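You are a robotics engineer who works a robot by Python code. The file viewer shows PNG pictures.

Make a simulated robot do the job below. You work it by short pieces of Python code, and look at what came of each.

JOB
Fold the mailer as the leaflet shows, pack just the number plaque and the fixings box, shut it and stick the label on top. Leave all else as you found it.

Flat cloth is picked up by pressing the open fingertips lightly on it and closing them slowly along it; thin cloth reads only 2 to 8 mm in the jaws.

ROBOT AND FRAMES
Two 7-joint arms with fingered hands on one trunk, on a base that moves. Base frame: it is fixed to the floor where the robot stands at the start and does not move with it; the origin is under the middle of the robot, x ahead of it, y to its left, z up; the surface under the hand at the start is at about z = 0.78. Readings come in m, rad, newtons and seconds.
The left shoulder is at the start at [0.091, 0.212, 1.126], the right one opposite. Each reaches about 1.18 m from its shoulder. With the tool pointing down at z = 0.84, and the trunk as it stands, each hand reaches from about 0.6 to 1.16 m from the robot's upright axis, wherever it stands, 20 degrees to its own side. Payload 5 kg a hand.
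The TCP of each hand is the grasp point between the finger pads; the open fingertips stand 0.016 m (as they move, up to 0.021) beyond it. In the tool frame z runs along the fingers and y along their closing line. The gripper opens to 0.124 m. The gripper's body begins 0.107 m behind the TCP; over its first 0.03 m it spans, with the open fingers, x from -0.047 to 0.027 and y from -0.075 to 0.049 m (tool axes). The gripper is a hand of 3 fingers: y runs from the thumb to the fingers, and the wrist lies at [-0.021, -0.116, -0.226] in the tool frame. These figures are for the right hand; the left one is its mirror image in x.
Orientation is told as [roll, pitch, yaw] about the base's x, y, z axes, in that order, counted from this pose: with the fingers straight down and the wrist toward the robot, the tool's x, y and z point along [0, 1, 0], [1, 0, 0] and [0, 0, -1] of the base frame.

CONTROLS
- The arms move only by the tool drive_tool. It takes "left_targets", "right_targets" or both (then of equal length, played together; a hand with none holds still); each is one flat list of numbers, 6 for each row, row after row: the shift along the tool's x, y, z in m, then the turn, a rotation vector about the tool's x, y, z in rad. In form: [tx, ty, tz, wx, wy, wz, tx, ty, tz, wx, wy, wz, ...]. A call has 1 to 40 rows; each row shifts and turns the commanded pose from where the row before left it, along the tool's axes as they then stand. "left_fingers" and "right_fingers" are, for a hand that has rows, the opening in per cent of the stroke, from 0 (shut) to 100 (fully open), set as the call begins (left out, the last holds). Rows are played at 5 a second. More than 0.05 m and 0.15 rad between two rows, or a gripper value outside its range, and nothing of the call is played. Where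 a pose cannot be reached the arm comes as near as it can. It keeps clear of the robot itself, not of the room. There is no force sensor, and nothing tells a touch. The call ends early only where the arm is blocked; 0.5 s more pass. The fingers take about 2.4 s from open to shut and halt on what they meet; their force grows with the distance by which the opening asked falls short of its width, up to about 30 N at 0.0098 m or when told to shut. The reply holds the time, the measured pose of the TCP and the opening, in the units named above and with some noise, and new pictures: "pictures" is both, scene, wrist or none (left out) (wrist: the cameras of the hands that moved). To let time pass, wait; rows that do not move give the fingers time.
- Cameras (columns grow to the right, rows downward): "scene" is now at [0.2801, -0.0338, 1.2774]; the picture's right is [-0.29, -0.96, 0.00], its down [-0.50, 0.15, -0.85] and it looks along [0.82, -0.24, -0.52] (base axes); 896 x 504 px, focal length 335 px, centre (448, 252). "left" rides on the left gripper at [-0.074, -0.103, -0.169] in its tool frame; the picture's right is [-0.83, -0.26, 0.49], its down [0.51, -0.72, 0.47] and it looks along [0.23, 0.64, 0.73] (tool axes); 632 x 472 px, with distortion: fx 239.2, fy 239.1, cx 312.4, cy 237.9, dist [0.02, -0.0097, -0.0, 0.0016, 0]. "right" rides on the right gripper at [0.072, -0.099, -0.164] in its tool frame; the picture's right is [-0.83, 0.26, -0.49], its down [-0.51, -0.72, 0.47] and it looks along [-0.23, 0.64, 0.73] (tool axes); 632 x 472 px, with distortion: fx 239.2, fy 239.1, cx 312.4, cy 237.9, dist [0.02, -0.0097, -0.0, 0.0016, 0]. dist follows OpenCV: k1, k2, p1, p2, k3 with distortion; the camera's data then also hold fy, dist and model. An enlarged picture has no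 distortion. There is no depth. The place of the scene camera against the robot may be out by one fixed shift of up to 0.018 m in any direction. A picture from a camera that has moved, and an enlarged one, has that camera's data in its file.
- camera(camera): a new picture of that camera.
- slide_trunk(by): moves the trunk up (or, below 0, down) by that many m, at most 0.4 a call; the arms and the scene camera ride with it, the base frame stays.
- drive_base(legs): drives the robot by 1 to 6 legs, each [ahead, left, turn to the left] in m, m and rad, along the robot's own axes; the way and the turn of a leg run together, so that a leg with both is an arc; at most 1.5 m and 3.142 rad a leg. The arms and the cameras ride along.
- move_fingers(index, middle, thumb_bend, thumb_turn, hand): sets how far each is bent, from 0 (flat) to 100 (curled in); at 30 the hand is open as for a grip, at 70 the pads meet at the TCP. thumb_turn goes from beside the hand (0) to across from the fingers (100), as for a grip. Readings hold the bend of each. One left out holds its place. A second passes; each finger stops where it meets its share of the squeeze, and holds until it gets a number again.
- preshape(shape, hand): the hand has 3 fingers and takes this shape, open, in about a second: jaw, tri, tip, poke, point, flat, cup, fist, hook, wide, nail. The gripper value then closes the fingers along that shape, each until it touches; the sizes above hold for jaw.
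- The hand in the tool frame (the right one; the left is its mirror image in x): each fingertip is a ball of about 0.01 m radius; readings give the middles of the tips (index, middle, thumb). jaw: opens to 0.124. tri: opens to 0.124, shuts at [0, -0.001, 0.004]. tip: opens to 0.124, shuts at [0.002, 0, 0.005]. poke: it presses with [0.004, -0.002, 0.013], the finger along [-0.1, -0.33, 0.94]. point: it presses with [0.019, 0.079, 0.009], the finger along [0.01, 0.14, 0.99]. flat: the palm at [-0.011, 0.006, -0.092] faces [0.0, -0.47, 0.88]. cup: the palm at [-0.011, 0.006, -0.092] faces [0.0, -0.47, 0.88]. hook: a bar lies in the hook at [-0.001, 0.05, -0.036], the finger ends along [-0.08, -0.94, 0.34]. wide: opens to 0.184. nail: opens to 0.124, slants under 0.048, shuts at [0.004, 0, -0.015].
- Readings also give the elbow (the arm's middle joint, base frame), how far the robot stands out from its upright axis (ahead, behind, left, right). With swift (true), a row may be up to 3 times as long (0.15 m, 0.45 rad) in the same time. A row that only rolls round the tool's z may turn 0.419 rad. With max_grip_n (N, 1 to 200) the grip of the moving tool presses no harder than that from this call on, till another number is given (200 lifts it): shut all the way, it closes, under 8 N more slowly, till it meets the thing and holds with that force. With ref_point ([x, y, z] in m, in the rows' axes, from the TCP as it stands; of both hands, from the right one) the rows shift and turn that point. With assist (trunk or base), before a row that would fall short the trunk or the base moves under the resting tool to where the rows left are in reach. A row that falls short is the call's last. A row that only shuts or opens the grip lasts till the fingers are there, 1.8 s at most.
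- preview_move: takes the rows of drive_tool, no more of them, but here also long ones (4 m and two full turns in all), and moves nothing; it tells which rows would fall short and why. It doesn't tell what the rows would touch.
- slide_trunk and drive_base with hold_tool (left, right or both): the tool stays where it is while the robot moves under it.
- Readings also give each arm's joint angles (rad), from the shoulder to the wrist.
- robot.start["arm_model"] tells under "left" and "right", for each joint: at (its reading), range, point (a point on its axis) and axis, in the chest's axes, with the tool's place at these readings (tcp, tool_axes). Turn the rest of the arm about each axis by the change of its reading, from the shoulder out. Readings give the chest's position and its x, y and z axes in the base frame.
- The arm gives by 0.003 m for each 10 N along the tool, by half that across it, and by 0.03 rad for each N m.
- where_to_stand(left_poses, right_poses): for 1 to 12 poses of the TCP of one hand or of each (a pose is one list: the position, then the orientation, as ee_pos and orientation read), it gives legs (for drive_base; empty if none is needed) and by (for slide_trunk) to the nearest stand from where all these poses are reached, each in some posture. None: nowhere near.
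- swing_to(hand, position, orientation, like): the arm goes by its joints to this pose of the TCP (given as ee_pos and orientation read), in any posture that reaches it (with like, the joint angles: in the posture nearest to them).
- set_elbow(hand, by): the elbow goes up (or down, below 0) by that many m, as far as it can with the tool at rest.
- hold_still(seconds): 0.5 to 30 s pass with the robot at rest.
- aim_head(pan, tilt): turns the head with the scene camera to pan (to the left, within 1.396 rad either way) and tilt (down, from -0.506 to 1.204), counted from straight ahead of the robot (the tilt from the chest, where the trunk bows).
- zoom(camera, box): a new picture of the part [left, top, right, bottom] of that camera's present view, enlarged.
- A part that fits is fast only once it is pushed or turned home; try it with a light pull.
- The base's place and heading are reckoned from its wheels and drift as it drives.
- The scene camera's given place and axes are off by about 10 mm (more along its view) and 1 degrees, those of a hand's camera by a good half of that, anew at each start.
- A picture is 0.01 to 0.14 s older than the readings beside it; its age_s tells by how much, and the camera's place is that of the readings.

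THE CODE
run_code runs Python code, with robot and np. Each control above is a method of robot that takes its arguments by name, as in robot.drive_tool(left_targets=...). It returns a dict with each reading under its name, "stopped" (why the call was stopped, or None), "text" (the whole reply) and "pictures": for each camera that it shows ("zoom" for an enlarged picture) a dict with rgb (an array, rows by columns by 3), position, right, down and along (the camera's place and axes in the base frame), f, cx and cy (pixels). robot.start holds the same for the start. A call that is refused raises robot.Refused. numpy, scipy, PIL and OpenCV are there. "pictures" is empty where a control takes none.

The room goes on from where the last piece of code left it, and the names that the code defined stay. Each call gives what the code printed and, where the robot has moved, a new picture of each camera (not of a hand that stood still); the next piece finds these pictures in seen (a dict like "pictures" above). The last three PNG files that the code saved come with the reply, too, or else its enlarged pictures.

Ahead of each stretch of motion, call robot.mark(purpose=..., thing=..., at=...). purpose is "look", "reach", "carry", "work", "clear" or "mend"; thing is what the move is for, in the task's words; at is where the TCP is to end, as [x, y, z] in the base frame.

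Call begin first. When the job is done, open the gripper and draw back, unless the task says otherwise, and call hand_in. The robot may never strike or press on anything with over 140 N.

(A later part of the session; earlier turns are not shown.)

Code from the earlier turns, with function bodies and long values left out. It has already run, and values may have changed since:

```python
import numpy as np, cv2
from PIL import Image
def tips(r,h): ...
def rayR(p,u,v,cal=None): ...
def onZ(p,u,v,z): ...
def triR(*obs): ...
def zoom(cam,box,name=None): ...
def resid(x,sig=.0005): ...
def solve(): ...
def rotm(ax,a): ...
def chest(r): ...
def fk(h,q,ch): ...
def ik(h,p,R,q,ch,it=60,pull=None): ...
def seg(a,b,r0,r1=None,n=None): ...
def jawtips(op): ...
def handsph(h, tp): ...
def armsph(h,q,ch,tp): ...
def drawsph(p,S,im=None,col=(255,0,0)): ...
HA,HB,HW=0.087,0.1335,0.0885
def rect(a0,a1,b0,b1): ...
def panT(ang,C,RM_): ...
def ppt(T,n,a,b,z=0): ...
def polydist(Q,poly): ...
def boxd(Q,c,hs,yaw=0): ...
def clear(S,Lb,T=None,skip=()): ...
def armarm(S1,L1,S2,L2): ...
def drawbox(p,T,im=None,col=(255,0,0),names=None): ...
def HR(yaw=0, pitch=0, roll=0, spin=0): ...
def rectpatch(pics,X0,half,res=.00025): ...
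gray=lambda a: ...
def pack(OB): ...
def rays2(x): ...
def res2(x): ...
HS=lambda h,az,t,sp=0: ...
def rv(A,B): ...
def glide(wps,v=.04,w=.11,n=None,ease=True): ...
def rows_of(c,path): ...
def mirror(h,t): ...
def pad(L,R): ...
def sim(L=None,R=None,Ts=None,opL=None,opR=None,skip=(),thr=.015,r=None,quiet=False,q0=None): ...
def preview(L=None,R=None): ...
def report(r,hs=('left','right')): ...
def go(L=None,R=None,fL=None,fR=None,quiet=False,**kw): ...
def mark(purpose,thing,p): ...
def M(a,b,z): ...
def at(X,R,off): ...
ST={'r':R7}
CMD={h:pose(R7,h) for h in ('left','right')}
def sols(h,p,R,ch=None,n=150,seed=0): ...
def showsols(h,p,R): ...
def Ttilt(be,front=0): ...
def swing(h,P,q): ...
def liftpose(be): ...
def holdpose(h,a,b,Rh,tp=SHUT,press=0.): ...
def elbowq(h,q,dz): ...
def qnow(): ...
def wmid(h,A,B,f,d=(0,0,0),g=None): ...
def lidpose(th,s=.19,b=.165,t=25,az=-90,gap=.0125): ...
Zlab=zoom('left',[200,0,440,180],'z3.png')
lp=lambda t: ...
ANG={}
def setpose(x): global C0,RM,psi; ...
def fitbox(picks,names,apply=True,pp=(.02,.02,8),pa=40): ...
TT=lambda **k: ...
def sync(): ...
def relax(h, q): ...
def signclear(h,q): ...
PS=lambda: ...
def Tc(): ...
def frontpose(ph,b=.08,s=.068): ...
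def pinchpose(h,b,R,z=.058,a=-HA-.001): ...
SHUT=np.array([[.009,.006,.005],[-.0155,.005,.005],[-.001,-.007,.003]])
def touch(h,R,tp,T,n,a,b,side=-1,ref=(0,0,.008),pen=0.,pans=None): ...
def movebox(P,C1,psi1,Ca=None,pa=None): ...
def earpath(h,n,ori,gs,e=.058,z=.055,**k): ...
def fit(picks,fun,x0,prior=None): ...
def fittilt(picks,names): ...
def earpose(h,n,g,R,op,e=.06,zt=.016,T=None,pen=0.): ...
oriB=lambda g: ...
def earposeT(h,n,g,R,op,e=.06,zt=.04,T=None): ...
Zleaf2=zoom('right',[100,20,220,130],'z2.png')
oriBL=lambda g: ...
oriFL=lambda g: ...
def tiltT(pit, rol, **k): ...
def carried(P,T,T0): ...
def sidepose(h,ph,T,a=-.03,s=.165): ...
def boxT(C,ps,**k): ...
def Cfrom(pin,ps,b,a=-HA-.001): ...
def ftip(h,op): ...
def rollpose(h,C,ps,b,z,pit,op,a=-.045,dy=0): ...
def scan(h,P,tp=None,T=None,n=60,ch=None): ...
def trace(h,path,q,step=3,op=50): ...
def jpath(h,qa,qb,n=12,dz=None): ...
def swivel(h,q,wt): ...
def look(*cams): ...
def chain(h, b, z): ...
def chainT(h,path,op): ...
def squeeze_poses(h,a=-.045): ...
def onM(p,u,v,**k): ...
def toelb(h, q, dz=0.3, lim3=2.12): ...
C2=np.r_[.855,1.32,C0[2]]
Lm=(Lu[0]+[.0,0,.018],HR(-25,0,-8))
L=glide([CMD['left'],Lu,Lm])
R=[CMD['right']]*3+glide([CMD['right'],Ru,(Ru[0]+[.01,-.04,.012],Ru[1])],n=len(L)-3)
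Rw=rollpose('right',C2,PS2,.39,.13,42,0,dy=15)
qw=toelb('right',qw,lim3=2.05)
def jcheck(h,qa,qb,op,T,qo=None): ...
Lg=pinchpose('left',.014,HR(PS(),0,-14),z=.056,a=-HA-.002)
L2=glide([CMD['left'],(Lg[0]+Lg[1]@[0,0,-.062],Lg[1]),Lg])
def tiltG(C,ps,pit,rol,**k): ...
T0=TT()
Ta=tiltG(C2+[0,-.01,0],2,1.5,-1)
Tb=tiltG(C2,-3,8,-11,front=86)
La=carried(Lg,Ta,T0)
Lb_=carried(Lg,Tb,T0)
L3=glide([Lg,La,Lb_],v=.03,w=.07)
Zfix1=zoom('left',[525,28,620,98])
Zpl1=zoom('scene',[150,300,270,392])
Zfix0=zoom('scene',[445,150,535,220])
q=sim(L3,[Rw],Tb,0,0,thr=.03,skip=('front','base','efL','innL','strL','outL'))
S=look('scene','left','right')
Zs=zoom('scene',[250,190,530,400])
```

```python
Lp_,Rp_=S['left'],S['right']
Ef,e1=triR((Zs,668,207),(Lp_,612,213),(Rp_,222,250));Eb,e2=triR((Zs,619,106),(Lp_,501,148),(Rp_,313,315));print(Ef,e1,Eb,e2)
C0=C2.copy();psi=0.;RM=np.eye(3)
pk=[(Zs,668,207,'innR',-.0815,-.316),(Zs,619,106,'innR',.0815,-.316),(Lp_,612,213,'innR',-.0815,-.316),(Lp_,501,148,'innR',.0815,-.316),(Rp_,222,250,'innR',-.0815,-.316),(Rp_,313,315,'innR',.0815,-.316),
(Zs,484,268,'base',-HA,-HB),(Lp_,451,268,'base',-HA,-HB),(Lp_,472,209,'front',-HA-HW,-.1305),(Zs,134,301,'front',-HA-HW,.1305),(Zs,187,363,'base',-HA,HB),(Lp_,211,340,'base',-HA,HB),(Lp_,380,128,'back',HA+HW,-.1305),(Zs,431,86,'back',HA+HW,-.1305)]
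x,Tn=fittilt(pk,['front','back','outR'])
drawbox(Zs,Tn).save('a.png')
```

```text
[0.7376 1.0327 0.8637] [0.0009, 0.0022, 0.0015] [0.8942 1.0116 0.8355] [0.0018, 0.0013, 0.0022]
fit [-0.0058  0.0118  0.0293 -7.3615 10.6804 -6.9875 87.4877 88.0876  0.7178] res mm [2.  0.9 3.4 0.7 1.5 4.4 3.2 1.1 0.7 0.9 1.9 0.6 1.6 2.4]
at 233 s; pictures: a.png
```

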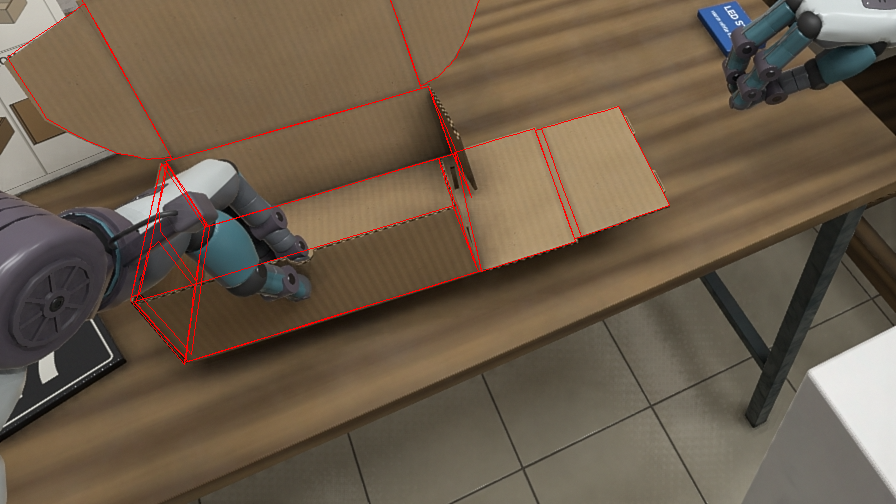

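```python
ft0=np.array([-.003,.004,.007])
Rr_=HR(80,50,0)
Xin=ppt(Tn,'innR',-.05,-.295)+[0,0,-.031];Xout=ppt(Tn,'innR',-.05,-.335)+[0,0,-.026]
Pout,Pin=at(Xout,Rr_,ft0),at(Xin,Rr_,ft0)
R1=glide([CMD['right'],Pout,Pin],v=.025)
q=sim(None,R1,Tn,0,SHUT,thr=.06,skip=('front','base','efL','innL','strL','outL'))
C3=np.r_[.853,1.327,.7798];PS3=-1
Tf=tiltG(C3,PS3+3,0,0,front=88);Lf=carried(Lg,Tf,T0)
Lf1=(Lf[0]+[0.002,0,0.0],Lf[1]);Lf2=(Lf[0]+[0.002,0,-.002],Lf[1]);Lf3=(Lf[0]+[-.002,0,-.002],Lf[1])
Pm=at(C3+rotm([0,0,1],np.radians(PS3))@[-.047,-.282,.070],HR(80,49,0),ftip('right',5))
Pe=rollpose('right',C3,PS3,.250,.102,46,30,a=-.047,dy=8)
R2=glide([Pin,Pm,Pe],n=9);L2=glide([CMD['left'],Lf1],n=7)+[Lf2,Lf3]
q2=sim(L2,R2,None,0,[0,0,5,10,15,20,25,30,30],thr=.06,q0=q)
print(np.round(Xin,3),np.round(Pm[0],3),np.round(Pe[0],3),np.round(Lf[0],3))
```

```text
right rows 9 ik err 0.0000 limit margin 0.56 max step 0.04 q [ 1.44  0.85 -1.96  1.25  0.23  1.18  0.78] elbow [0.43 0.73 1.18]
R/fing/innR -12@7; R/tip/innR 15@6; R/thumb/innR 20@8; R/fore/sign 22@7; R/tip/table 29@8; R/thumb/table 31@8; R/wrist/table 42@8; R/fing/table 46@8; R/tip/strR 56@8; R/palm/innR 56@8; R/fing/strR 58@8
left rows 9 ik err 0.0000 limit margin 0.35 max step 0.08 q [ 0.42  0.52 -0.52  2.17  0.16 -1.39  1.  ] elbow [0.37 1.73 0.92]
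right rows 9 ik err 0.0001 limit margin 0.58 max step 0.03 q [ 1.55  0.85 -1.98  1.3   0.18  1.1   0.87] elbow [0.44 0.73 1.22]
R/fore/sign 24@0; R/tip/table 27@0; R/thumb/table 29@0; L/tip/table 42@7; R/wrist/table 43@0; R/fing/table 51@0; L/fing/table 52@7; L/thumb/table 58@7
[0.77  1.047 0.825] [0.795 1.032 0.845] [0.794 1.053 0.866] [0.763 1.34  0.844]
at 233 s; pictures: none, as the robot has not moved
```

```python
Tc=tiltG(C2,-3,8,-17.5,front=86);Lc=carried(Lg,Tc,T0)
Rr_=HR(85,50,0)
Xin=ppt(Tn,'innR',-.05,-.287);Xin[2]=.839;Xout=ppt(Tn,'innR',-.05,-.338);Xout[2]=.846
Pout,Pin=at(Xout,Rr_,ft0),at(Xin,Rr_,ft0)
R1=glide([CMD['right'],Pout,Pin],v=.025);L1=glide([CMD['left'],Lc],n=5)
q=sim(L1,R1,None,0,0,thr=.06);safe()
mark('reach','mailer right side wall',Pin[0])
go(L1,R1)
S=look('scene','left','right')
Zs=zoom('scene',[340,180,560,345]);Image.fromarray(Zs['rgb']).save('a.png')
```

```text
left rows 9 ik err 0.0000 limit margin 0.36 max step 0.04 q [ 0.39  0.62 -0.29  2.15  0.69 -1.22  0.88] elbow [0.37 1.79 0.95]
right rows 9 ik err 0.0000 limit margin 0.56 max step 0.04 q [ 1.47  0.82 -1.97  1.22  0.19  1.25  0.82] elbow [0.44 0.74 1.19]
R/tip/table 40@8; R/fore/sign 41@6; R/thumb/table 43@8; R/wrist/table 56@8
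left pos [0.7773 1.3721 0.8997] err mm [0.3 0.1 0.8] rot [-0.1 -0.2 -0. ] w 0.0 bend [70.0, 71.0, 68.0, 100.0] elbow [0.37 1.79 0.95] q [ 0.39  0.62 -0.29  2.15  0.69 -1.22  0.88]
   tips tool [[-8.1, 3.8, 4.7], [16.0, 6.4, 3.1], [-0.4, -12.6, 2.8]]
right pos [0.7668 1.0469 0.8407] err mm [-0.3 -0.4  0.3] rot [0.  0.2 0.1] w 0.0 bend [71.0, 72.0, 71.0, 100.0] elbow [0.44 0.74 1.19] q [ 1.47  0.82 -1.96  1.22  0.18  1.25  0.83]
   tips tool [[8.2, 5.0, 4.7], [-14.6, 2.3, 2.7], [-1.4, -6.8, 2.0]]
at 236 s; pictures: scene, right, left, a.png
```

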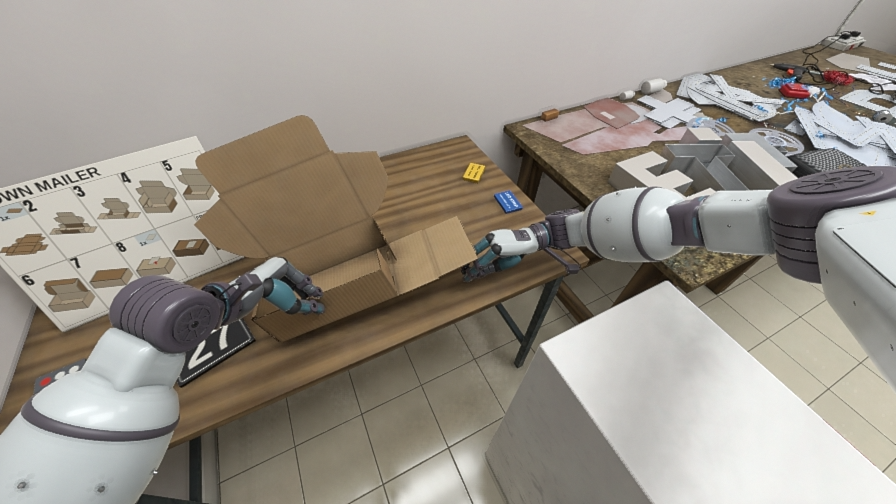

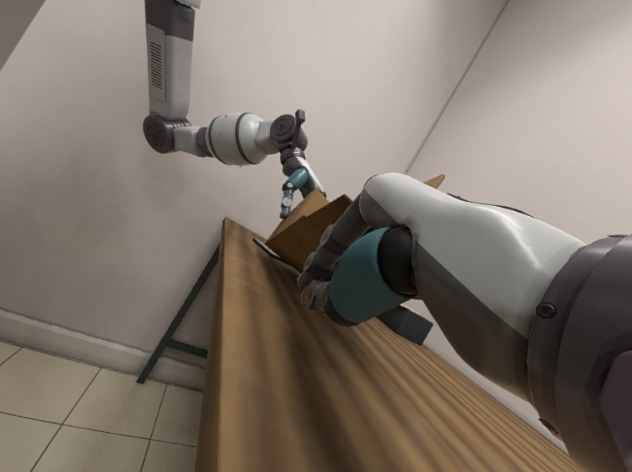

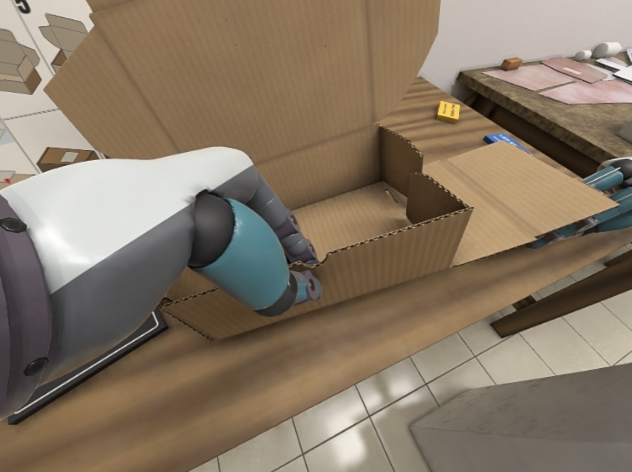

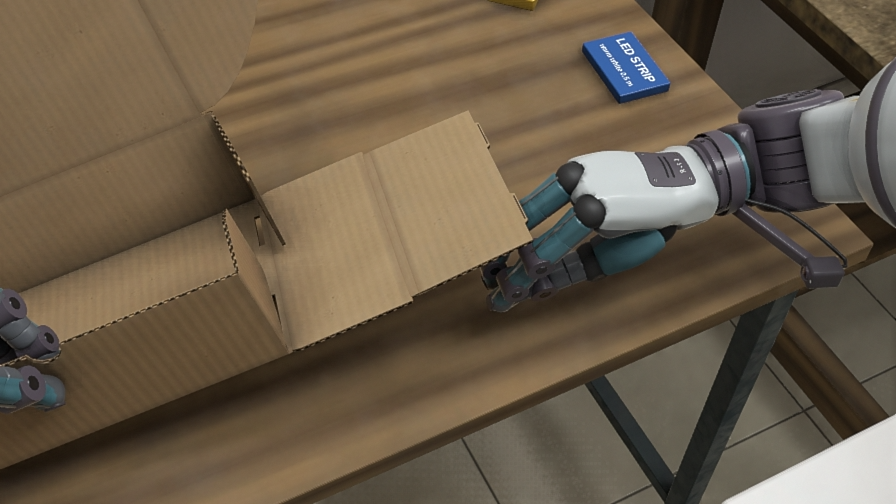

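```python
Ef,e1=triR((Zs,532,240),(S['left'],618,204));Eb,e2=triR((Zs,470,112),(S['left'],503,139));print(Ef,e1,Eb,e2);print(np.round(tips(ST['r'],'right'),3))
assert Ef[0]<.752 and Ef[1]<1.046
Pm=at(C3+rotm([0,0,1],np.radians(PS3))@[-.06,-.278,.074],HR(84,49,0),ftip('right',5))
Pe=rollpose('right',C3,PS3,.250,.102,46,30,a=-.05,dy=5)
R2=glide([CMD['right'],Pm,Pe],n=11);L2=glide([CMD['left'],Lf1],n=9)+[Lf2,Lf3]
q2=sim(L2,R2,None,0,[0,0,5,10,15,20,25,30,30],thr=.06);safe()
mark('work','mailer right side wall (fold up)',Pe[0])
go(L2,R2,fR=30)
C0=C3.copy();psi=np.radians(PS3);RM=rotm([0,0,1],psi)
S=look('scene','left','right');T=TT(**chain('right',.25,.102))
Zs=zoom('scene',[250,190,530,400]);drawbox(Zs,T).save('a.png');drawbox(S['left'],T).resize((1264,944)).save('b.png')
```

```text
[0.7455 1.0437 0.9224] [0.0008, 0.0008] [0.9024 1.0212 0.8977] [0.0014, 0.0014]
[[0.759 1.054 0.842]
 [0.782 1.049 0.841]
 [0.768 1.044 0.834]]
left rows 11 ik err 0.0001 limit margin 0.34 max step 0.08 q [ 0.41  0.51 -0.51  2.17  0.16 -1.39  0.99] elbow [0.37 1.73 0.92]
right rows 11 ik err 0.0001 limit margin 0.59 max step 0.02 q [ 1.54  0.83 -1.98  1.27  0.15  1.16  0.89] elbow [0.45 0.73 1.21]
R/tip/table 40@0; L/tip/table 42@9; R/thumb/table 43@0; R/fore/sign 43@0; L/fing/table 52@9; R/wrist/table 57@0; L/thumb/table 58@9
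left pos [0.7655 1.3405 0.844 ] err mm [4.  0.7 2.4] rot [-0.4 -0.2  0.1] w 0.0 bend [71.0, 71.0, 68.0, 100.0] elbow [0.37 1.73 0.92] q [ 0.41  0.51 -0.51  2.16  0.16 -1.39  0.98]
   tips tool [[-8.1, 3.8, 4.7], [15.8, 7.4, 4.1], [0.6, -12.0, 3.1]]
right pos [0.7929 1.0531 0.8659] err mm [ 0.7  0.3 -0.6] rot [-0.1 -0.1  0. ] w 0.0363 bend [58.0, 58.0, 59.0, 100.0] elbow [0.45 0.73 1.21] q [ 1.53  0.83 -1.96  1.26  0.14  1.16  0.9 ]
   tips tool [[8.7, 29.6, 5.1], [-15.1, 27.4, 5.3], [-0.2, -28.7, 3.7]]
at 238 s; pictures: scene, right, left, a.png, b.png
```

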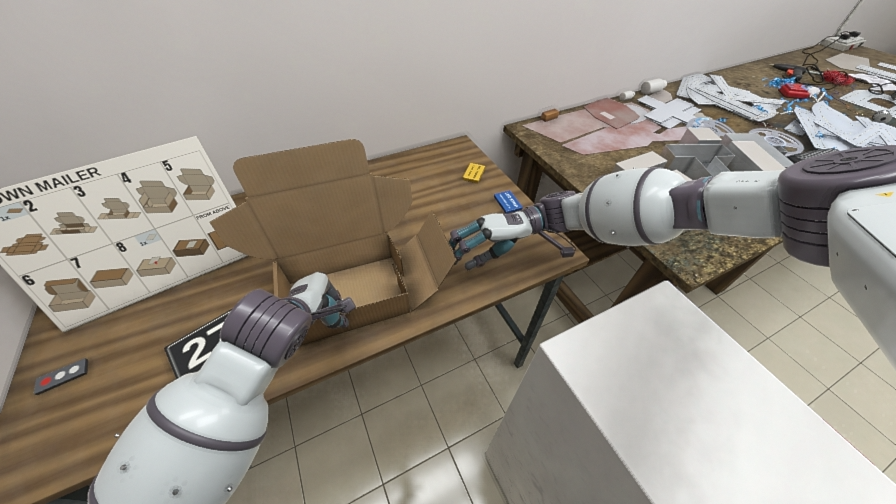

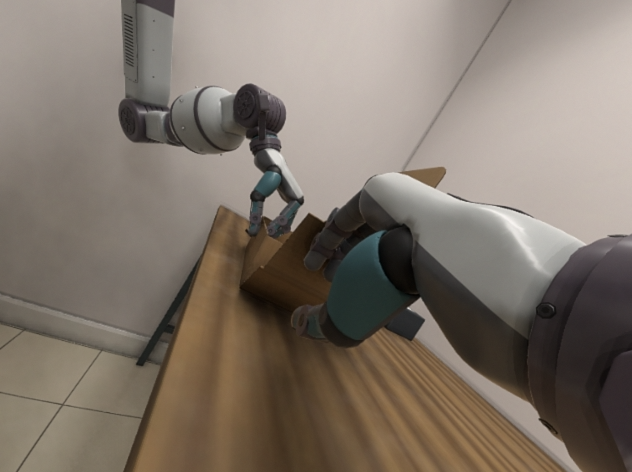

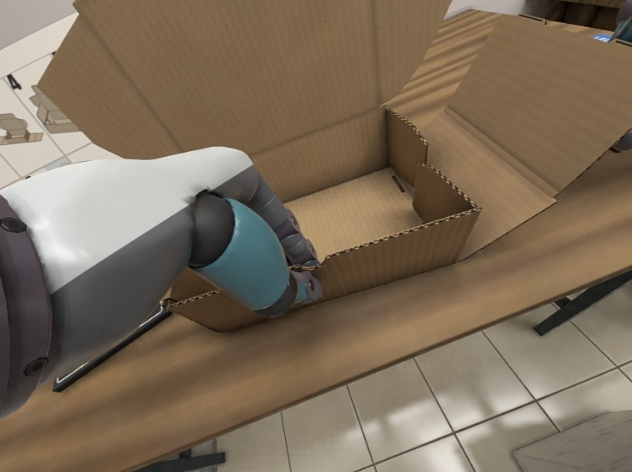

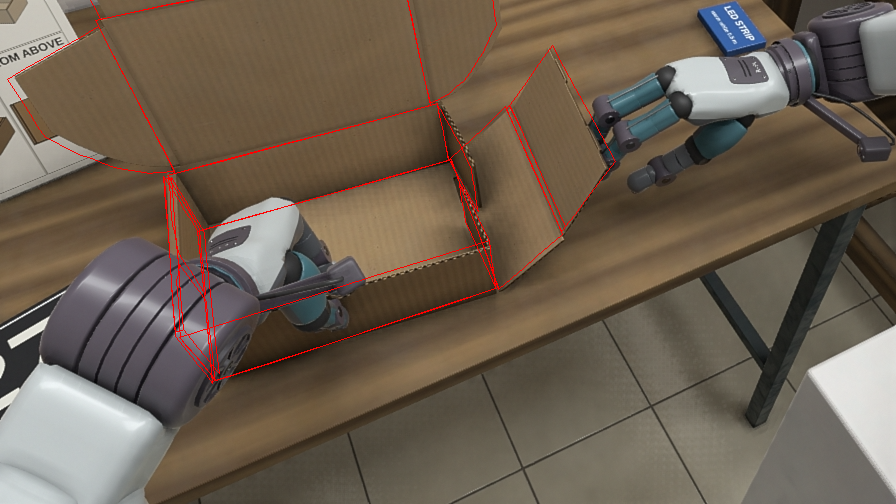

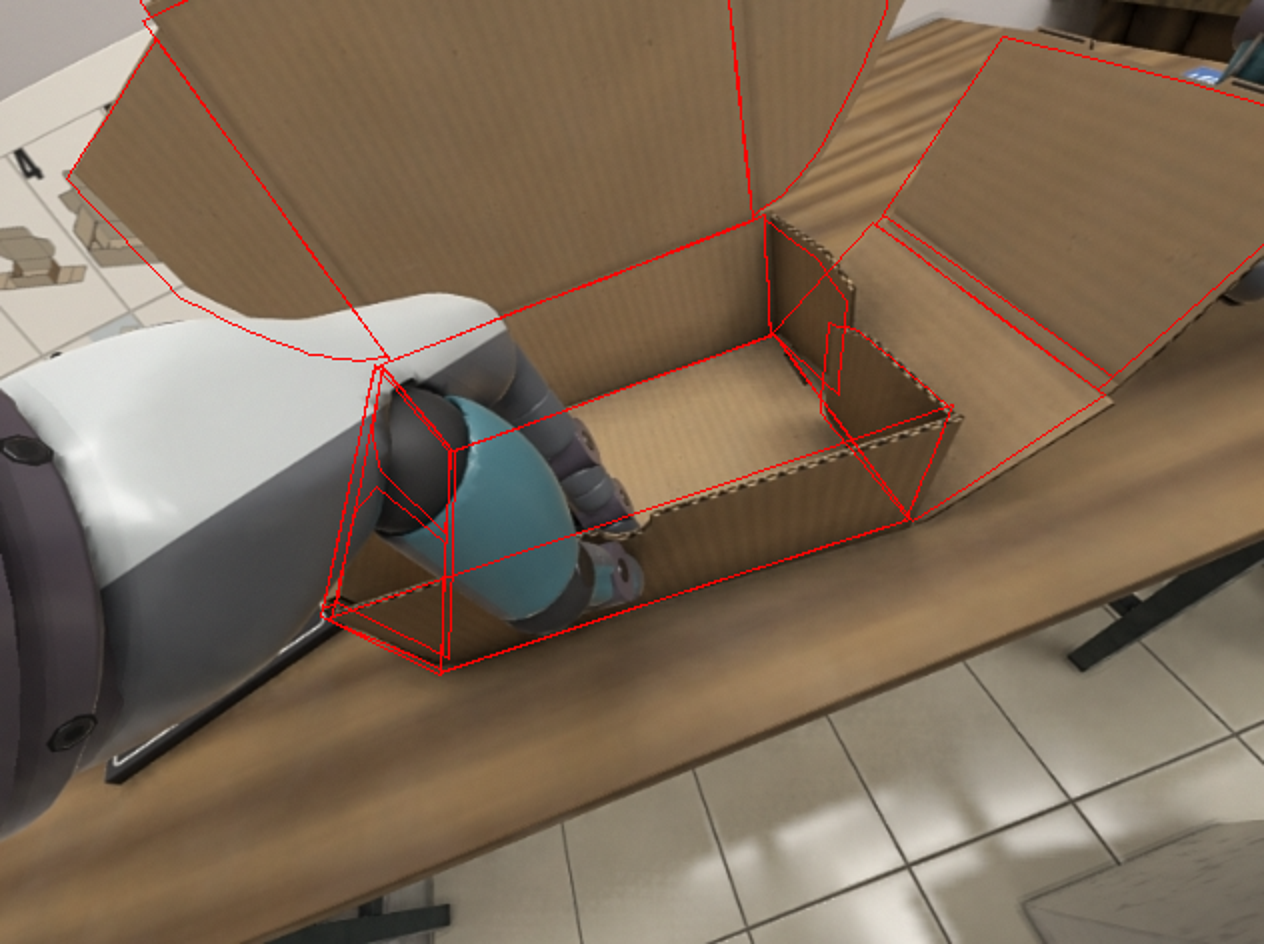

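```python
Lp_=S['left']
pk=[(Zs,499,292,'base',-HA,-HB),(Zs,489,249,'front',-HA-HW,-.1305),(Zs,442,105,'back',HA+HW,-.1305),(Zs,167,179,'back',HA+HW,.1305),(Zs,215,381,'base',-HA,HB),
(Lp_,458,261.5,'base',-HA,-HB),(Lp_,481,209,'front',-HA-HW,-.1305),(Lp_,385.5,106.5,'back',HA+HW,-.1305),(Lp_,386,168,'base',HA,-.1305),(Lp_,221,334,'base',-HA,HB)]
fitbox(pk,['front','back'])
RROLL=[(.212,.128,44,50,4),(.16,.148,40,50,2),(.109,.147,32,50,0),(.083,.129,25,50,0),(.069,.1005,18,50,0),(.0675,.074,12,50,0)]
W=[rollpose('right',C0,PS(),*x[:4],a=-.045,dy=x[4]) for x in RROLL]
R=glide([CMD['right']]+W[:4],v=.02)
q=sim(None,R,chainT('right',R,50),SHUT,50,thr=.02,skip=('innL','efL'));safe()
mark('work','mailer right side wall (fold up and roll over)',W[3][0])
go(None,R,fR=50)
S=look('scene','left');T=chainT('right',[W[3]],50)[0]
Zs=zoom('scene',[320,200,520,350]);drawbox(Zs,T,names=['base','front','back','outR','innR']).save('a.png');Image.fromarray(zoom('left',[320,40,580,290])['rgb']).save('b.png')
```

```text
fit [-0.0008 -0.0007 -0.5619 84.5969 90.2731] res mm [2.3 2.8 2.4 3.  1.9 1.  1.1 2.6 1.3 1.9]
C0 [0.8522 1.3263 0.7798] psi -1.6 {'back': 90.3, 'lid': -6.9, 'front': 84.6, 'flL': 0, 'efR': 94, 'ebR': 83, 'flR': -2, 'efL': 90, 'ebL': 90, 'outL': 90, 'strL': 90, 'innL': 90}
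right rows 11 ik err 0.0001 limit margin 0.40 max step 0.07 q [ 1.83  0.66 -2.16  1.57 -0.07  0.68  1.2 ] elbow [0.53 0.78 1.31]
L/tip/front -9@0; L/thumb/front -8@0; R/tip/innR -0@8; R/fing/innR 0@0; L/fing/front 1@0; R/tip/outR 14@10; R/tip/strR 14@10
left pos [0.7653 1.3401 0.844 ] err mm [3.8 0.3 2.4] rot [-0.3  0.   0.1] w 0.0 bend [71.0, 71.0, 68.0, 100.0] elbow [0.37 1.73 0.92] q [ 0.41  0.51 -0.51  2.16  0.16 -1.39  0.98]
   tips tool [[-8.1, 3.8, 4.7], [15.8, 7.4, 4.1], [0.6, -12.0, 3.1]]
right pos [0.8008 1.2038 0.8996] err mm [ 0.7 -0.5  1.1] rot [-0.3 -0.2 -0.1] w 0.0626 bend [50.0, 50.0, 51.0, 100.0] elbow [0.53 0.78 1.31] q [ 1.83  0.66 -2.17  1.57 -0.06  0.68  1.18]
   tips tool [[8.3, 41.5, 4.5], [-16.1, 40.3, 5.2], [0.2, -42.0, 3.9]]
at 241 s; pictures: scene, right, a.png, b.png
```

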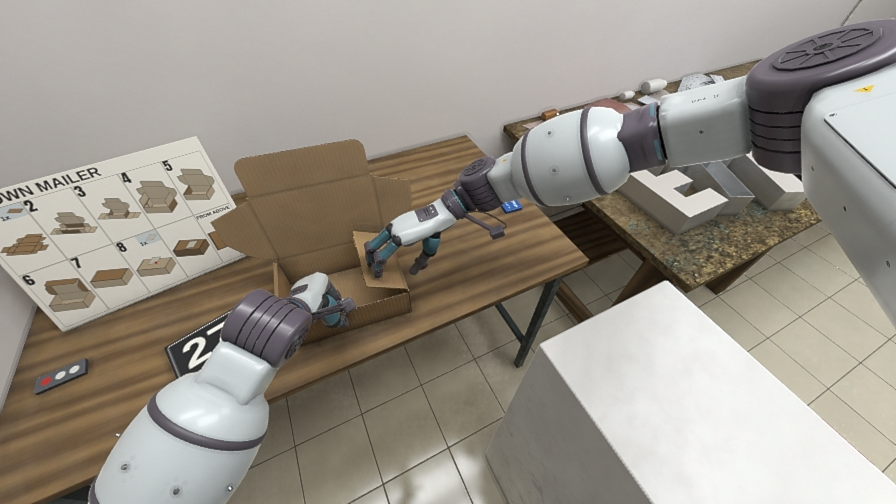

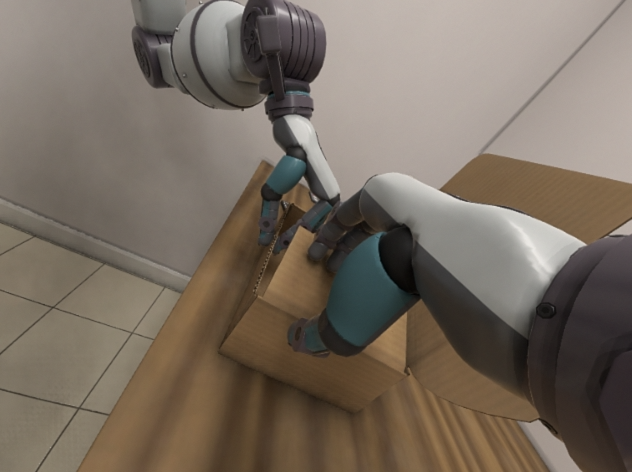

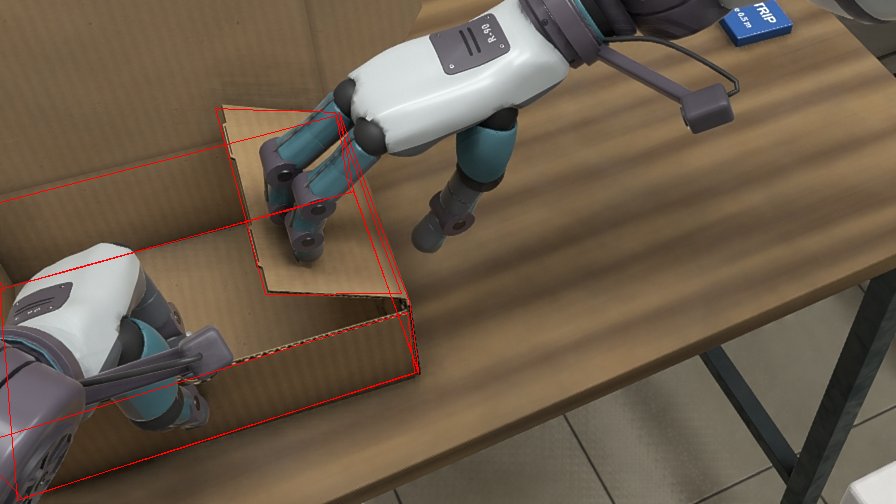

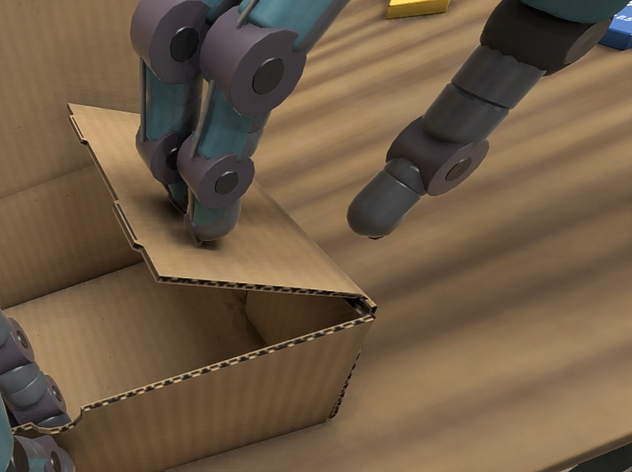

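```python
R=glide([CMD['right']]+W[4:],v=.018)
P1=rollpose('right',C0,PS(),.0915,.038,1,26,a=-.045)
P2=at(M(-.045,-.1305,.039),HR(PS()+90,13,0),[-.003,.002,.004])
R1=glide([W[5],P1],n=5,ease=False);R2=glide([P1,P2],n=5,ease=False)
q=sim(None,R+R1+R2,None,SHUT,[50]*len(R)+[45,38,32,26,26,20,12,5],thr=.02);safe()
for P,o in((W[5],50),(P1,26),(P2,4)): print(np.round((P[0]+jawtips(o)@P[1].T-C0)@RM,3).tolist())
mark('work','mailer right inner wall (roll over, tabs into slots)',P2[0])
go(None,R,quiet=True)
go(None,R1,fR=26,quiet=True)
go(None,R2+[P2]*3,fR=0,max_grip_n=40)
print(np.round((tips(ST['r'],'right')-C0)@RM,4))
Za=zoom('left',[430,175,510,235]);Zb=zoom('left',[350,95,500,245])
Image.fromarray(Za['rgb']).save('a.png');Image.fromarray(Zb['rgb']).save('b.png')
```

```text
right rows 15 ik err 0.0002 limit margin 0.39 max step 0.14 q [ 1.65  0.65 -1.96  1.52 -0.66  0.65  1.61] elbow [0.52 0.79 1.24]

[[-0.057, -0.068, 0.077], [-0.033, -0.068, 0.077], [-0.049, -0.149, 0.061]]
[[-0.057, -0.092, 0.041], [-0.033, -0.092, 0.041], [-0.049, -0.145, 0.042]]
[[-0.056, -0.12, 0.041], [-0.032, -0.12, 0.04], [-0.048, -0.146, 0.037]]
left pos [0.764  1.3387 0.8456] err mm [ 2.5 -1.1  4. ] rot [-0.3 -0.2  0.1] w 0.0 bend [71.0, 71.0, 68.0, 100.0] elbow [0.37 1.73 0.91] q [ 0.41  0.51 -0.51  2.16  0.16 -1.39  0.98]
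   tips tool [[-8.1, 3.8, 4.7], [15.8, 7.4, 4.1], [1.6, -12.4, 3.4]]
right pos [0.7996 1.1959 0.8237] err mm [-1.   1.6  1.5] rot [-0.1  0.1 -0.1] w 0.0251 bend [62.0, 62.0, 63.0, 100.0] elbow [0.56 0.81 1.3 ] q [ 1.82  0.56 -2.25  1.52 -0.25  0.57  1.33]
   tips tool [[8.0, 22.8, 5.1], [-16.3, 22.8, 4.0], [0.8, -15.9, 1.5]]
[[-0.0571 -0.1084  0.0441]
 [-0.0328 -0.1086  0.0451]
 [-0.0498 -0.1469  0.0388]]
at 246 s; pictures: scene, right, a.png, b.png
```

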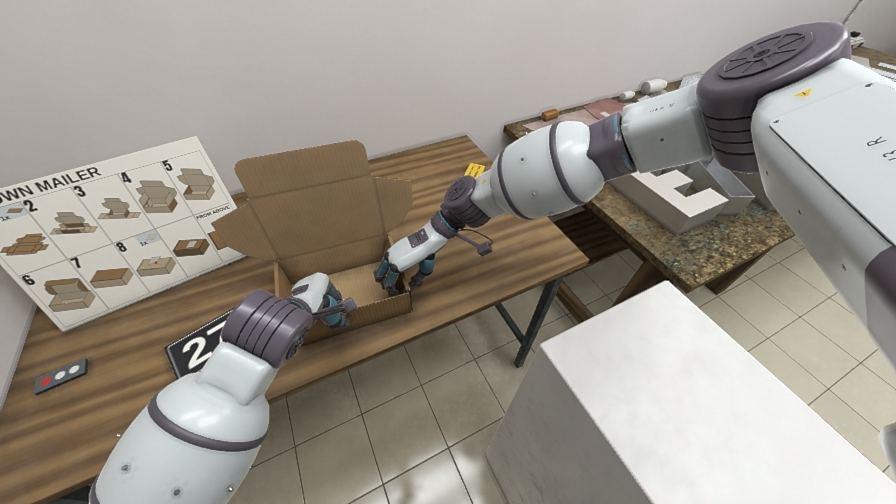

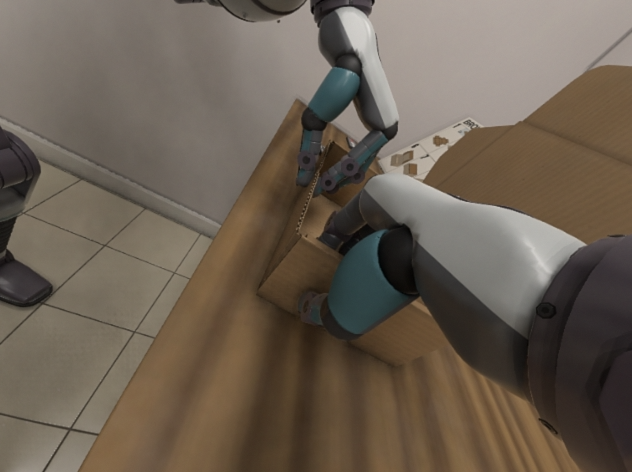

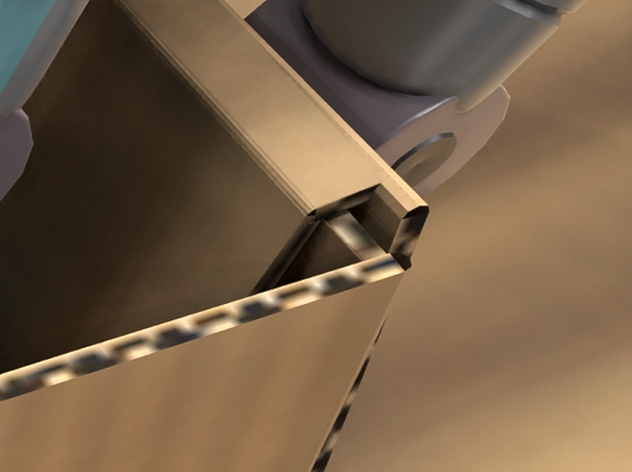

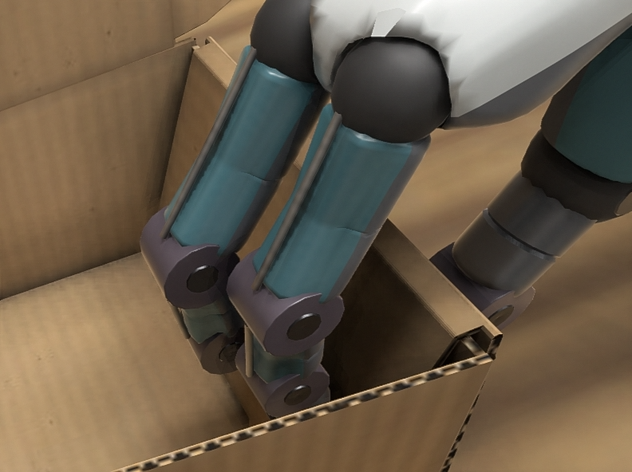

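```python
print('strip',onM(Za,380,185,a=-.0845),onM(Za,312,214,a=-.0845),onM(Za,255,290,a=-.084))
p,Rl=CMD['right'];th=np.array([0,-.008,.004]);X=p+Rl@th+[0,0,.003]
Pa=at(X,HR(PS()+90,22,0),th)
R=glide([CMD['right'],Pa],n=4)+[Pa]*2
q=sim(None,R,None,SHUT,10,thr=.012);safe()
mark('work','mailer right inner wall (tabs into slots)',Pa[0])
go(None,R)
print(np.round((tips(ST['r'],'right')-C0)@RM,4))
Za=zoom('left',[430,175,510,235]);Zb=zoom('left',[350,95,500,245])
Image.fromarray(Za['rgb']).save('a.png');Image.fromarray(Zb['rgb']).save('b.png')
```

```text
strip [-0.0845 -0.1352  0.0862] [-0.0845 -0.1288  0.0853] [-0.084  -0.1256  0.0753]
right rows 6 ik err 0.0001 limit margin 0.39 max step 0.07 q [ 1.67  0.65 -2.05  1.47 -0.25  0.69  1.26] elbow [0.52 0.79 1.25]

left pos [0.7658 1.3392 0.8443] err mm [ 4.3 -0.7  2.7] rot [-0.3 -0.1  0.1] w 0.0 bend [71.0, 71.0, 68.0, 100.0] elbow [0.37 1.73 0.91] q [ 0.41  0.51 -0.51  2.17  0.16 -1.39  0.98]
   tips tool [[-9.4, 2.7, 5.0], [16.3, 7.0, 3.4], [-1.5, -12.7, 3.0]]
right pos [0.8004 1.1909 0.8257] err mm [-0.2 -2.4 -0.6] rot [ 0.3 -0.1 -0.1] w 0.0145 bend [70.0, 68.0, 67.0, 100.0] elbow [0.53 0.79 1.26] q [ 1.71  0.63 -2.12  1.47 -0.18  0.67  1.2 ]
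   tips tool [[8.4, 12.8, 2.6], [-15.1, 14.8, 3.2], [0.0, -11.2, 0.5]]
[[-0.0565 -0.1239  0.0482]
 [-0.033  -0.1218  0.0484]
 [-0.0481 -0.147   0.0413]]
at 248 s; pictures: scene, right, a.png, b.png
```

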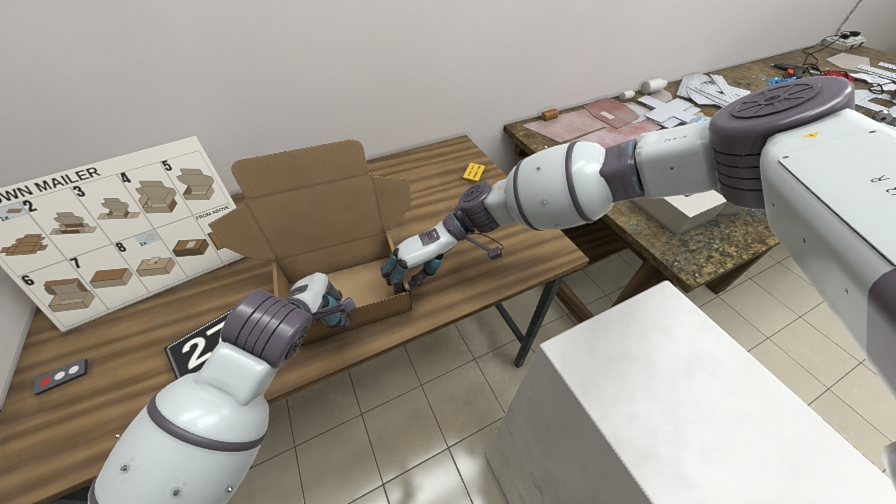

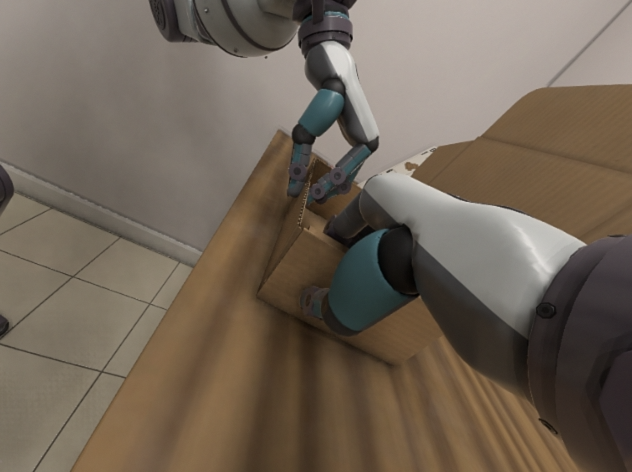

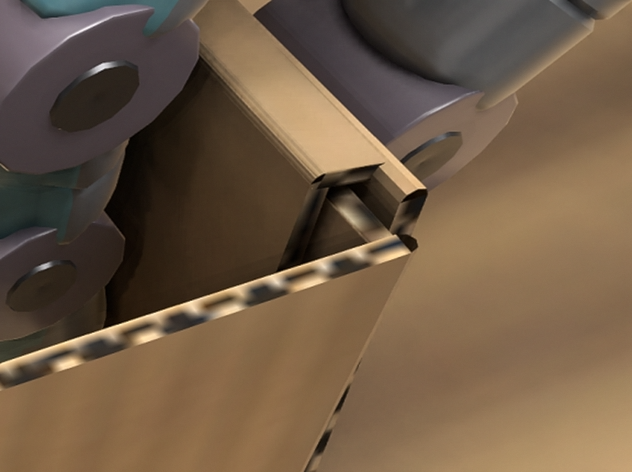

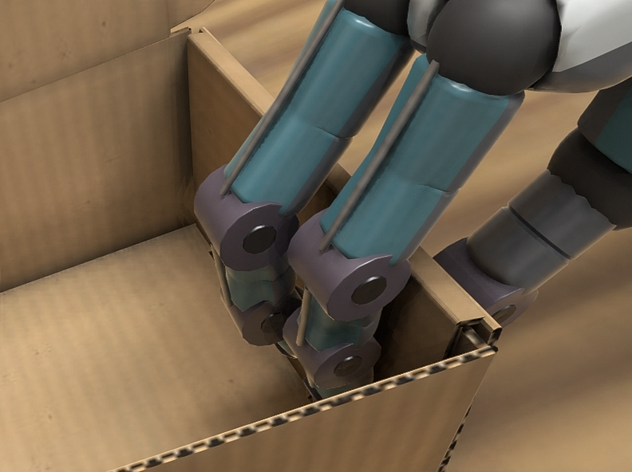

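```python
p,Rl=CMD['right'];md=np.array([0,.002,.004]);X=p+Rl@md+[0,0,-.0055]
Pb=at(X,HR(PS()+90,7,0),md)
R=glide([CMD['right'],Pb],n=4)+[Pb]*3
q=sim(None,R,None,SHUT,5,thr=.012);safe()
mark('work','mailer right inner wall (tabs into slots)',Pb[0])
go(None,R,quiet=True)
Za0=zoom('left',[430,175,510,235]);Image.fromarray(Za0['rgb']).save('c.png')
mark('clear','mailer right side wall',Pb[0])
go(None,[Pb]*2,fR=24)
Za=zoom('left',[430,175,510,235]);Zb=zoom('left',[350,95,500,245])
Image.fromarray(Za['rgb']).save('a.png');Image.fromarray(Zb['rgb']).save('b.png')
```

```text
right rows 7 ik err 0.0002 limit margin 0.39 max step 0.19 q [ 1.81  0.58 -2.18  1.55 -0.57  0.55  1.63] elbow [0.55 0.81 1.29]

left pos [0.7653 1.3393 0.8441] err mm [ 3.8 -0.5  2.5] rot [-0.3 -0.1  0.1] w 0.0 bend [71.0, 71.0, 68.0, 100.0] elbow [0.37 1.73 0.91] q [ 0.41  0.51 -0.51  2.16  0.16 -1.39  0.98]
   tips tool [[-9.0, 4.3, 4.8], [16.3, 7.0, 3.4], [0.3, -13.3, 3.2]]
right pos [0.7999 1.1947 0.8219] err mm [-0.6  0.5  0.4] rot [ 0.1  0.2 -0.1] w 0.0295 bend [60.0, 60.0, 60.0, 100.0] elbow [0.57 0.84 1.33] q [ 1.9   0.51 -2.34  1.55 -0.29  0.51  1.43]
   tips tool [[9.0, 23.3, 4.7], [-16.0, 25.3, 4.9], [0.1, -26.1, 3.0]]
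at 252 s; pictures: scene, right, c.png, a.png, b.png
```

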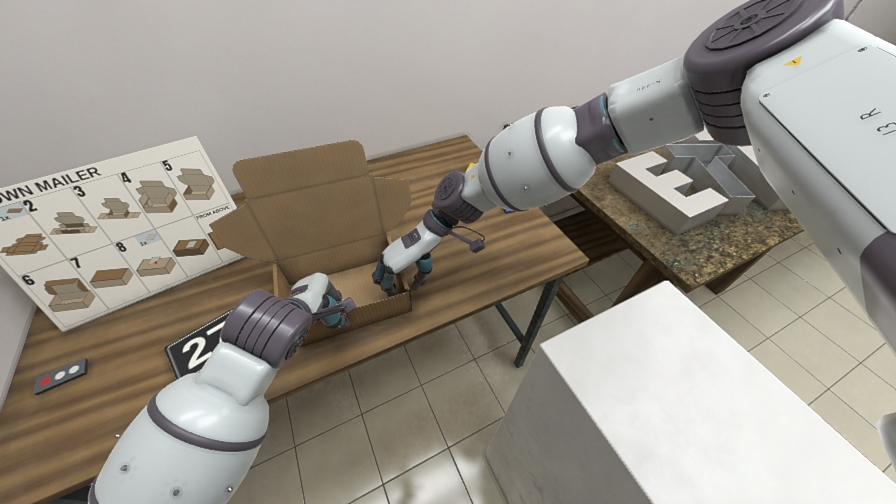

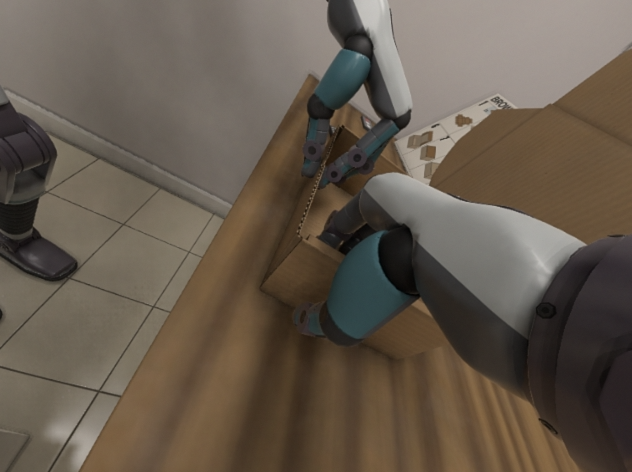

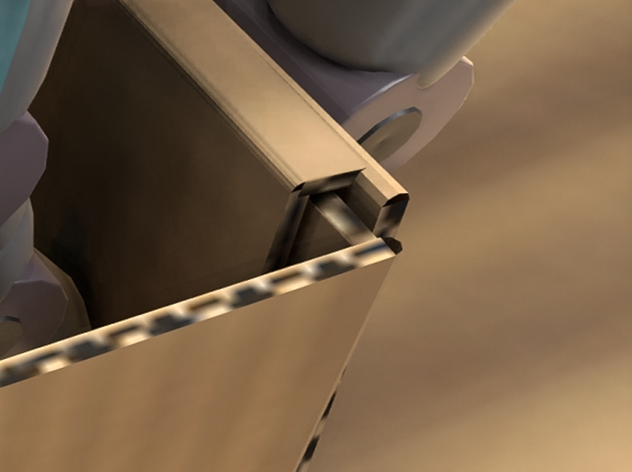

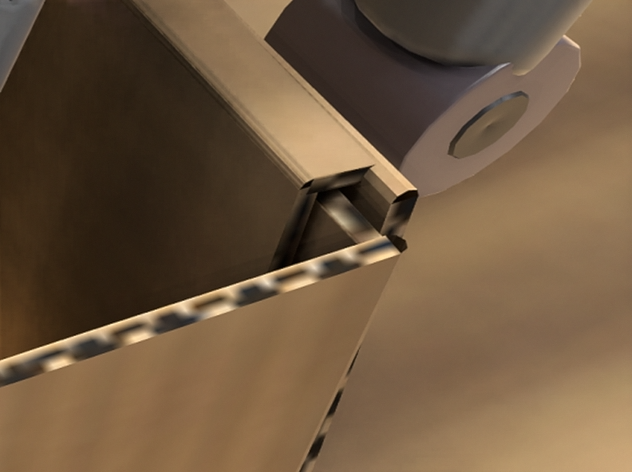

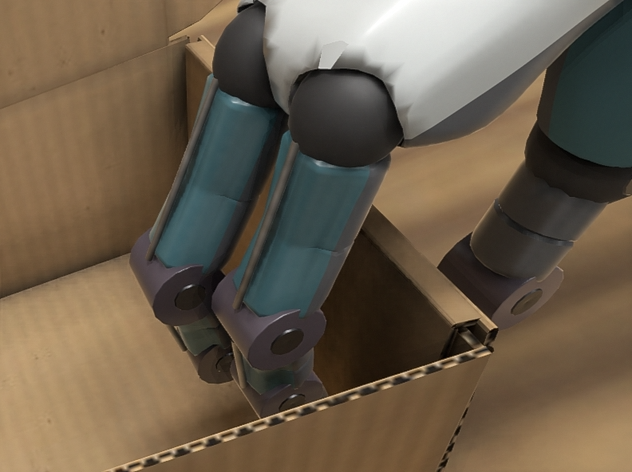

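```python
ANG.update(outR=90,strR=90,innR=90,efR=90,ebR=90,front=87)
Image.fromarray(Zpl1['rgb']).save('a.png');Image.fromarray(Zfix1['rgb']).save('b.png');Image.fromarray(Zfix0['rgb']).save('c.png')
print([ (z['rgb'].shape,round(z['f'])) for z in (Zpl1,Zfix1,Zfix0)])
```

```text
[((504, 896, 3), 1835), ((472, 632, 3), 1531), ((504, 896, 3), 2412)]
at 252 s; pictures: a.png, b.png, c.png
```

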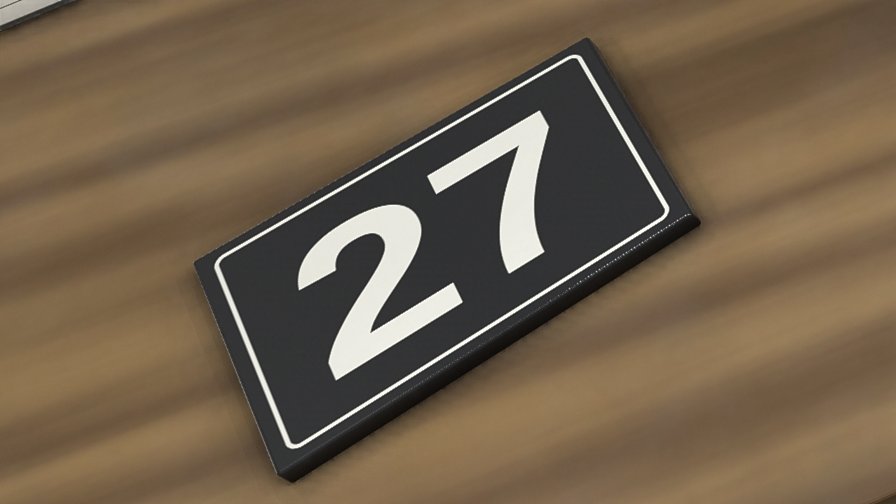

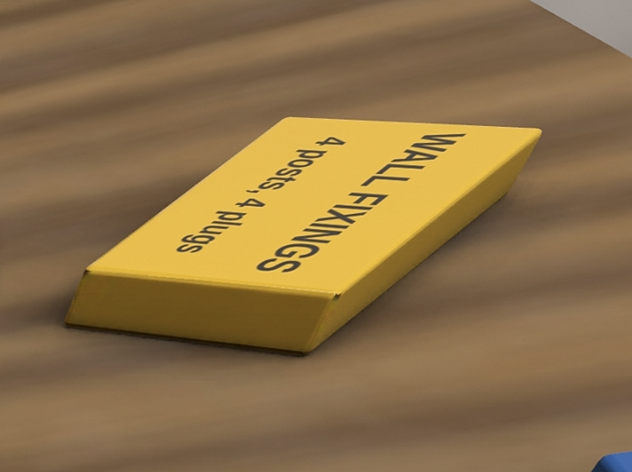

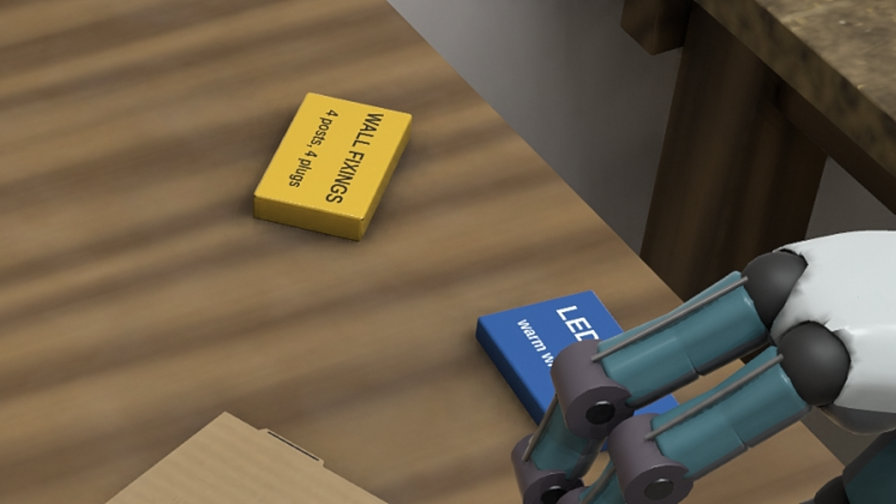

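```python
def vert(p,top,bot,z0=.778):
    B=onZ(p,*bot,z0);o,d=rayR(p,*top);t=((B[:2]-o[:2])@d[:2])/(d[:2]@d[:2]);X=o+t*d;return np.round(B,4),round(X[2]-z0,4),round(np.linalg.norm(X[:2]-B[:2]),4)
def rectfit(P):
    P=np.array(P)[:,:2];c=P.mean(0);e1=(P[1]-P[0]+P[2]-P[3])/2;e2=(P[3]-P[0]+P[2]-P[1])/2
    return np.round(c,4),round(np.linalg.norm(e1),4),round(np.degrees(np.arctan2(e1[1],e1[0])),1),round(np.linalg.norm(e2),4),round(np.degrees(np.arctan2(e2[1],e2[0])),1)
print('plaque',vert(Zpl1,(279,474),(294,483)),vert(Zpl1,(692,213),(701,224)))
for z in (.786,.790): print(rectfit([onZ(Zpl1,*x,z) for x in((279,474),(193,264),(586,37),(692,213))]))
print('fix',vert(Zfix1,(338,295),(306,354)),vert(Zfix1,(86,271),(65,325)),vert(Zfix0,(364,221),(360,240)))
print(rectfit([onZ(Zfix1,*x,.795) for x in((86,271),(286,117),(543,129),(338,295))]))
print(rectfit([onZ(Zfix0,*x,.795) for x in((254,196),(309,92),(413,113),(364,221))]))
for a_,b_ in zip(((86,271),(286,117),(543,129),(338,295)),((254,196),(309,92),(413,113),(364,221))): print(triR((Zfix1,*a_),(Zfix0,*b_)))
Image.fromarray(Zleaf2['rgb']).save('a.png');Image.fromarray(Zlab['rgb']).save('b.png')
```

```text
plaque (array([0.7674, 1.6719, 0.778 ]), np.float64(0.0092), np.float64(0.0001)) (array([0.8189, 1.5321, 0.778 ]), np.float64(0.0092), np.float64(0.0004))
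(array([0.845 , 1.6214]), np.float64(0.1087), np.float64(20.4), np.float64(0.1495), np.float64(-69.7))
(array([0.8421, 1.6193]), np.float64(0.1081), np.float64(20.4), np.float64(0.1486), np.float64(-69.7))
fix (array([1.1339, 0.8443, 0.778 ]), np.float64(0.0126), np.float64(0.0003)) (array([1.1674, 0.8822, 0.778 ]), np.float64(0.0124), np.float64(0.0001)) (array([1.1338, 0.8415, 0.778 ]), np.float64(0.0108), np.float64(0.0009))
(array([1.1724, 0.8397]), np.float64(0.0837), np.float64(-41.6), np.float64(0.05), np.float64(-131.4))
(array([1.1757, 0.8353]), np.float64(0.0859), np.float64(-41.7), np.float64(0.0512), np.float64(-131.5))
(array([1.1651, 0.8822, 0.7916]), [0.0011, 0.0011])
(array([1.2289, 0.8251, 0.7916]), [0.0014, 0.0014])
(array([1.1977, 0.7855, 0.7901]), [0.0015, 0.0015])
(array([1.1292, 0.8447, 0.7927]), [0.0015, 0.0015])
at 252 s; pictures: a.png, b.png
```

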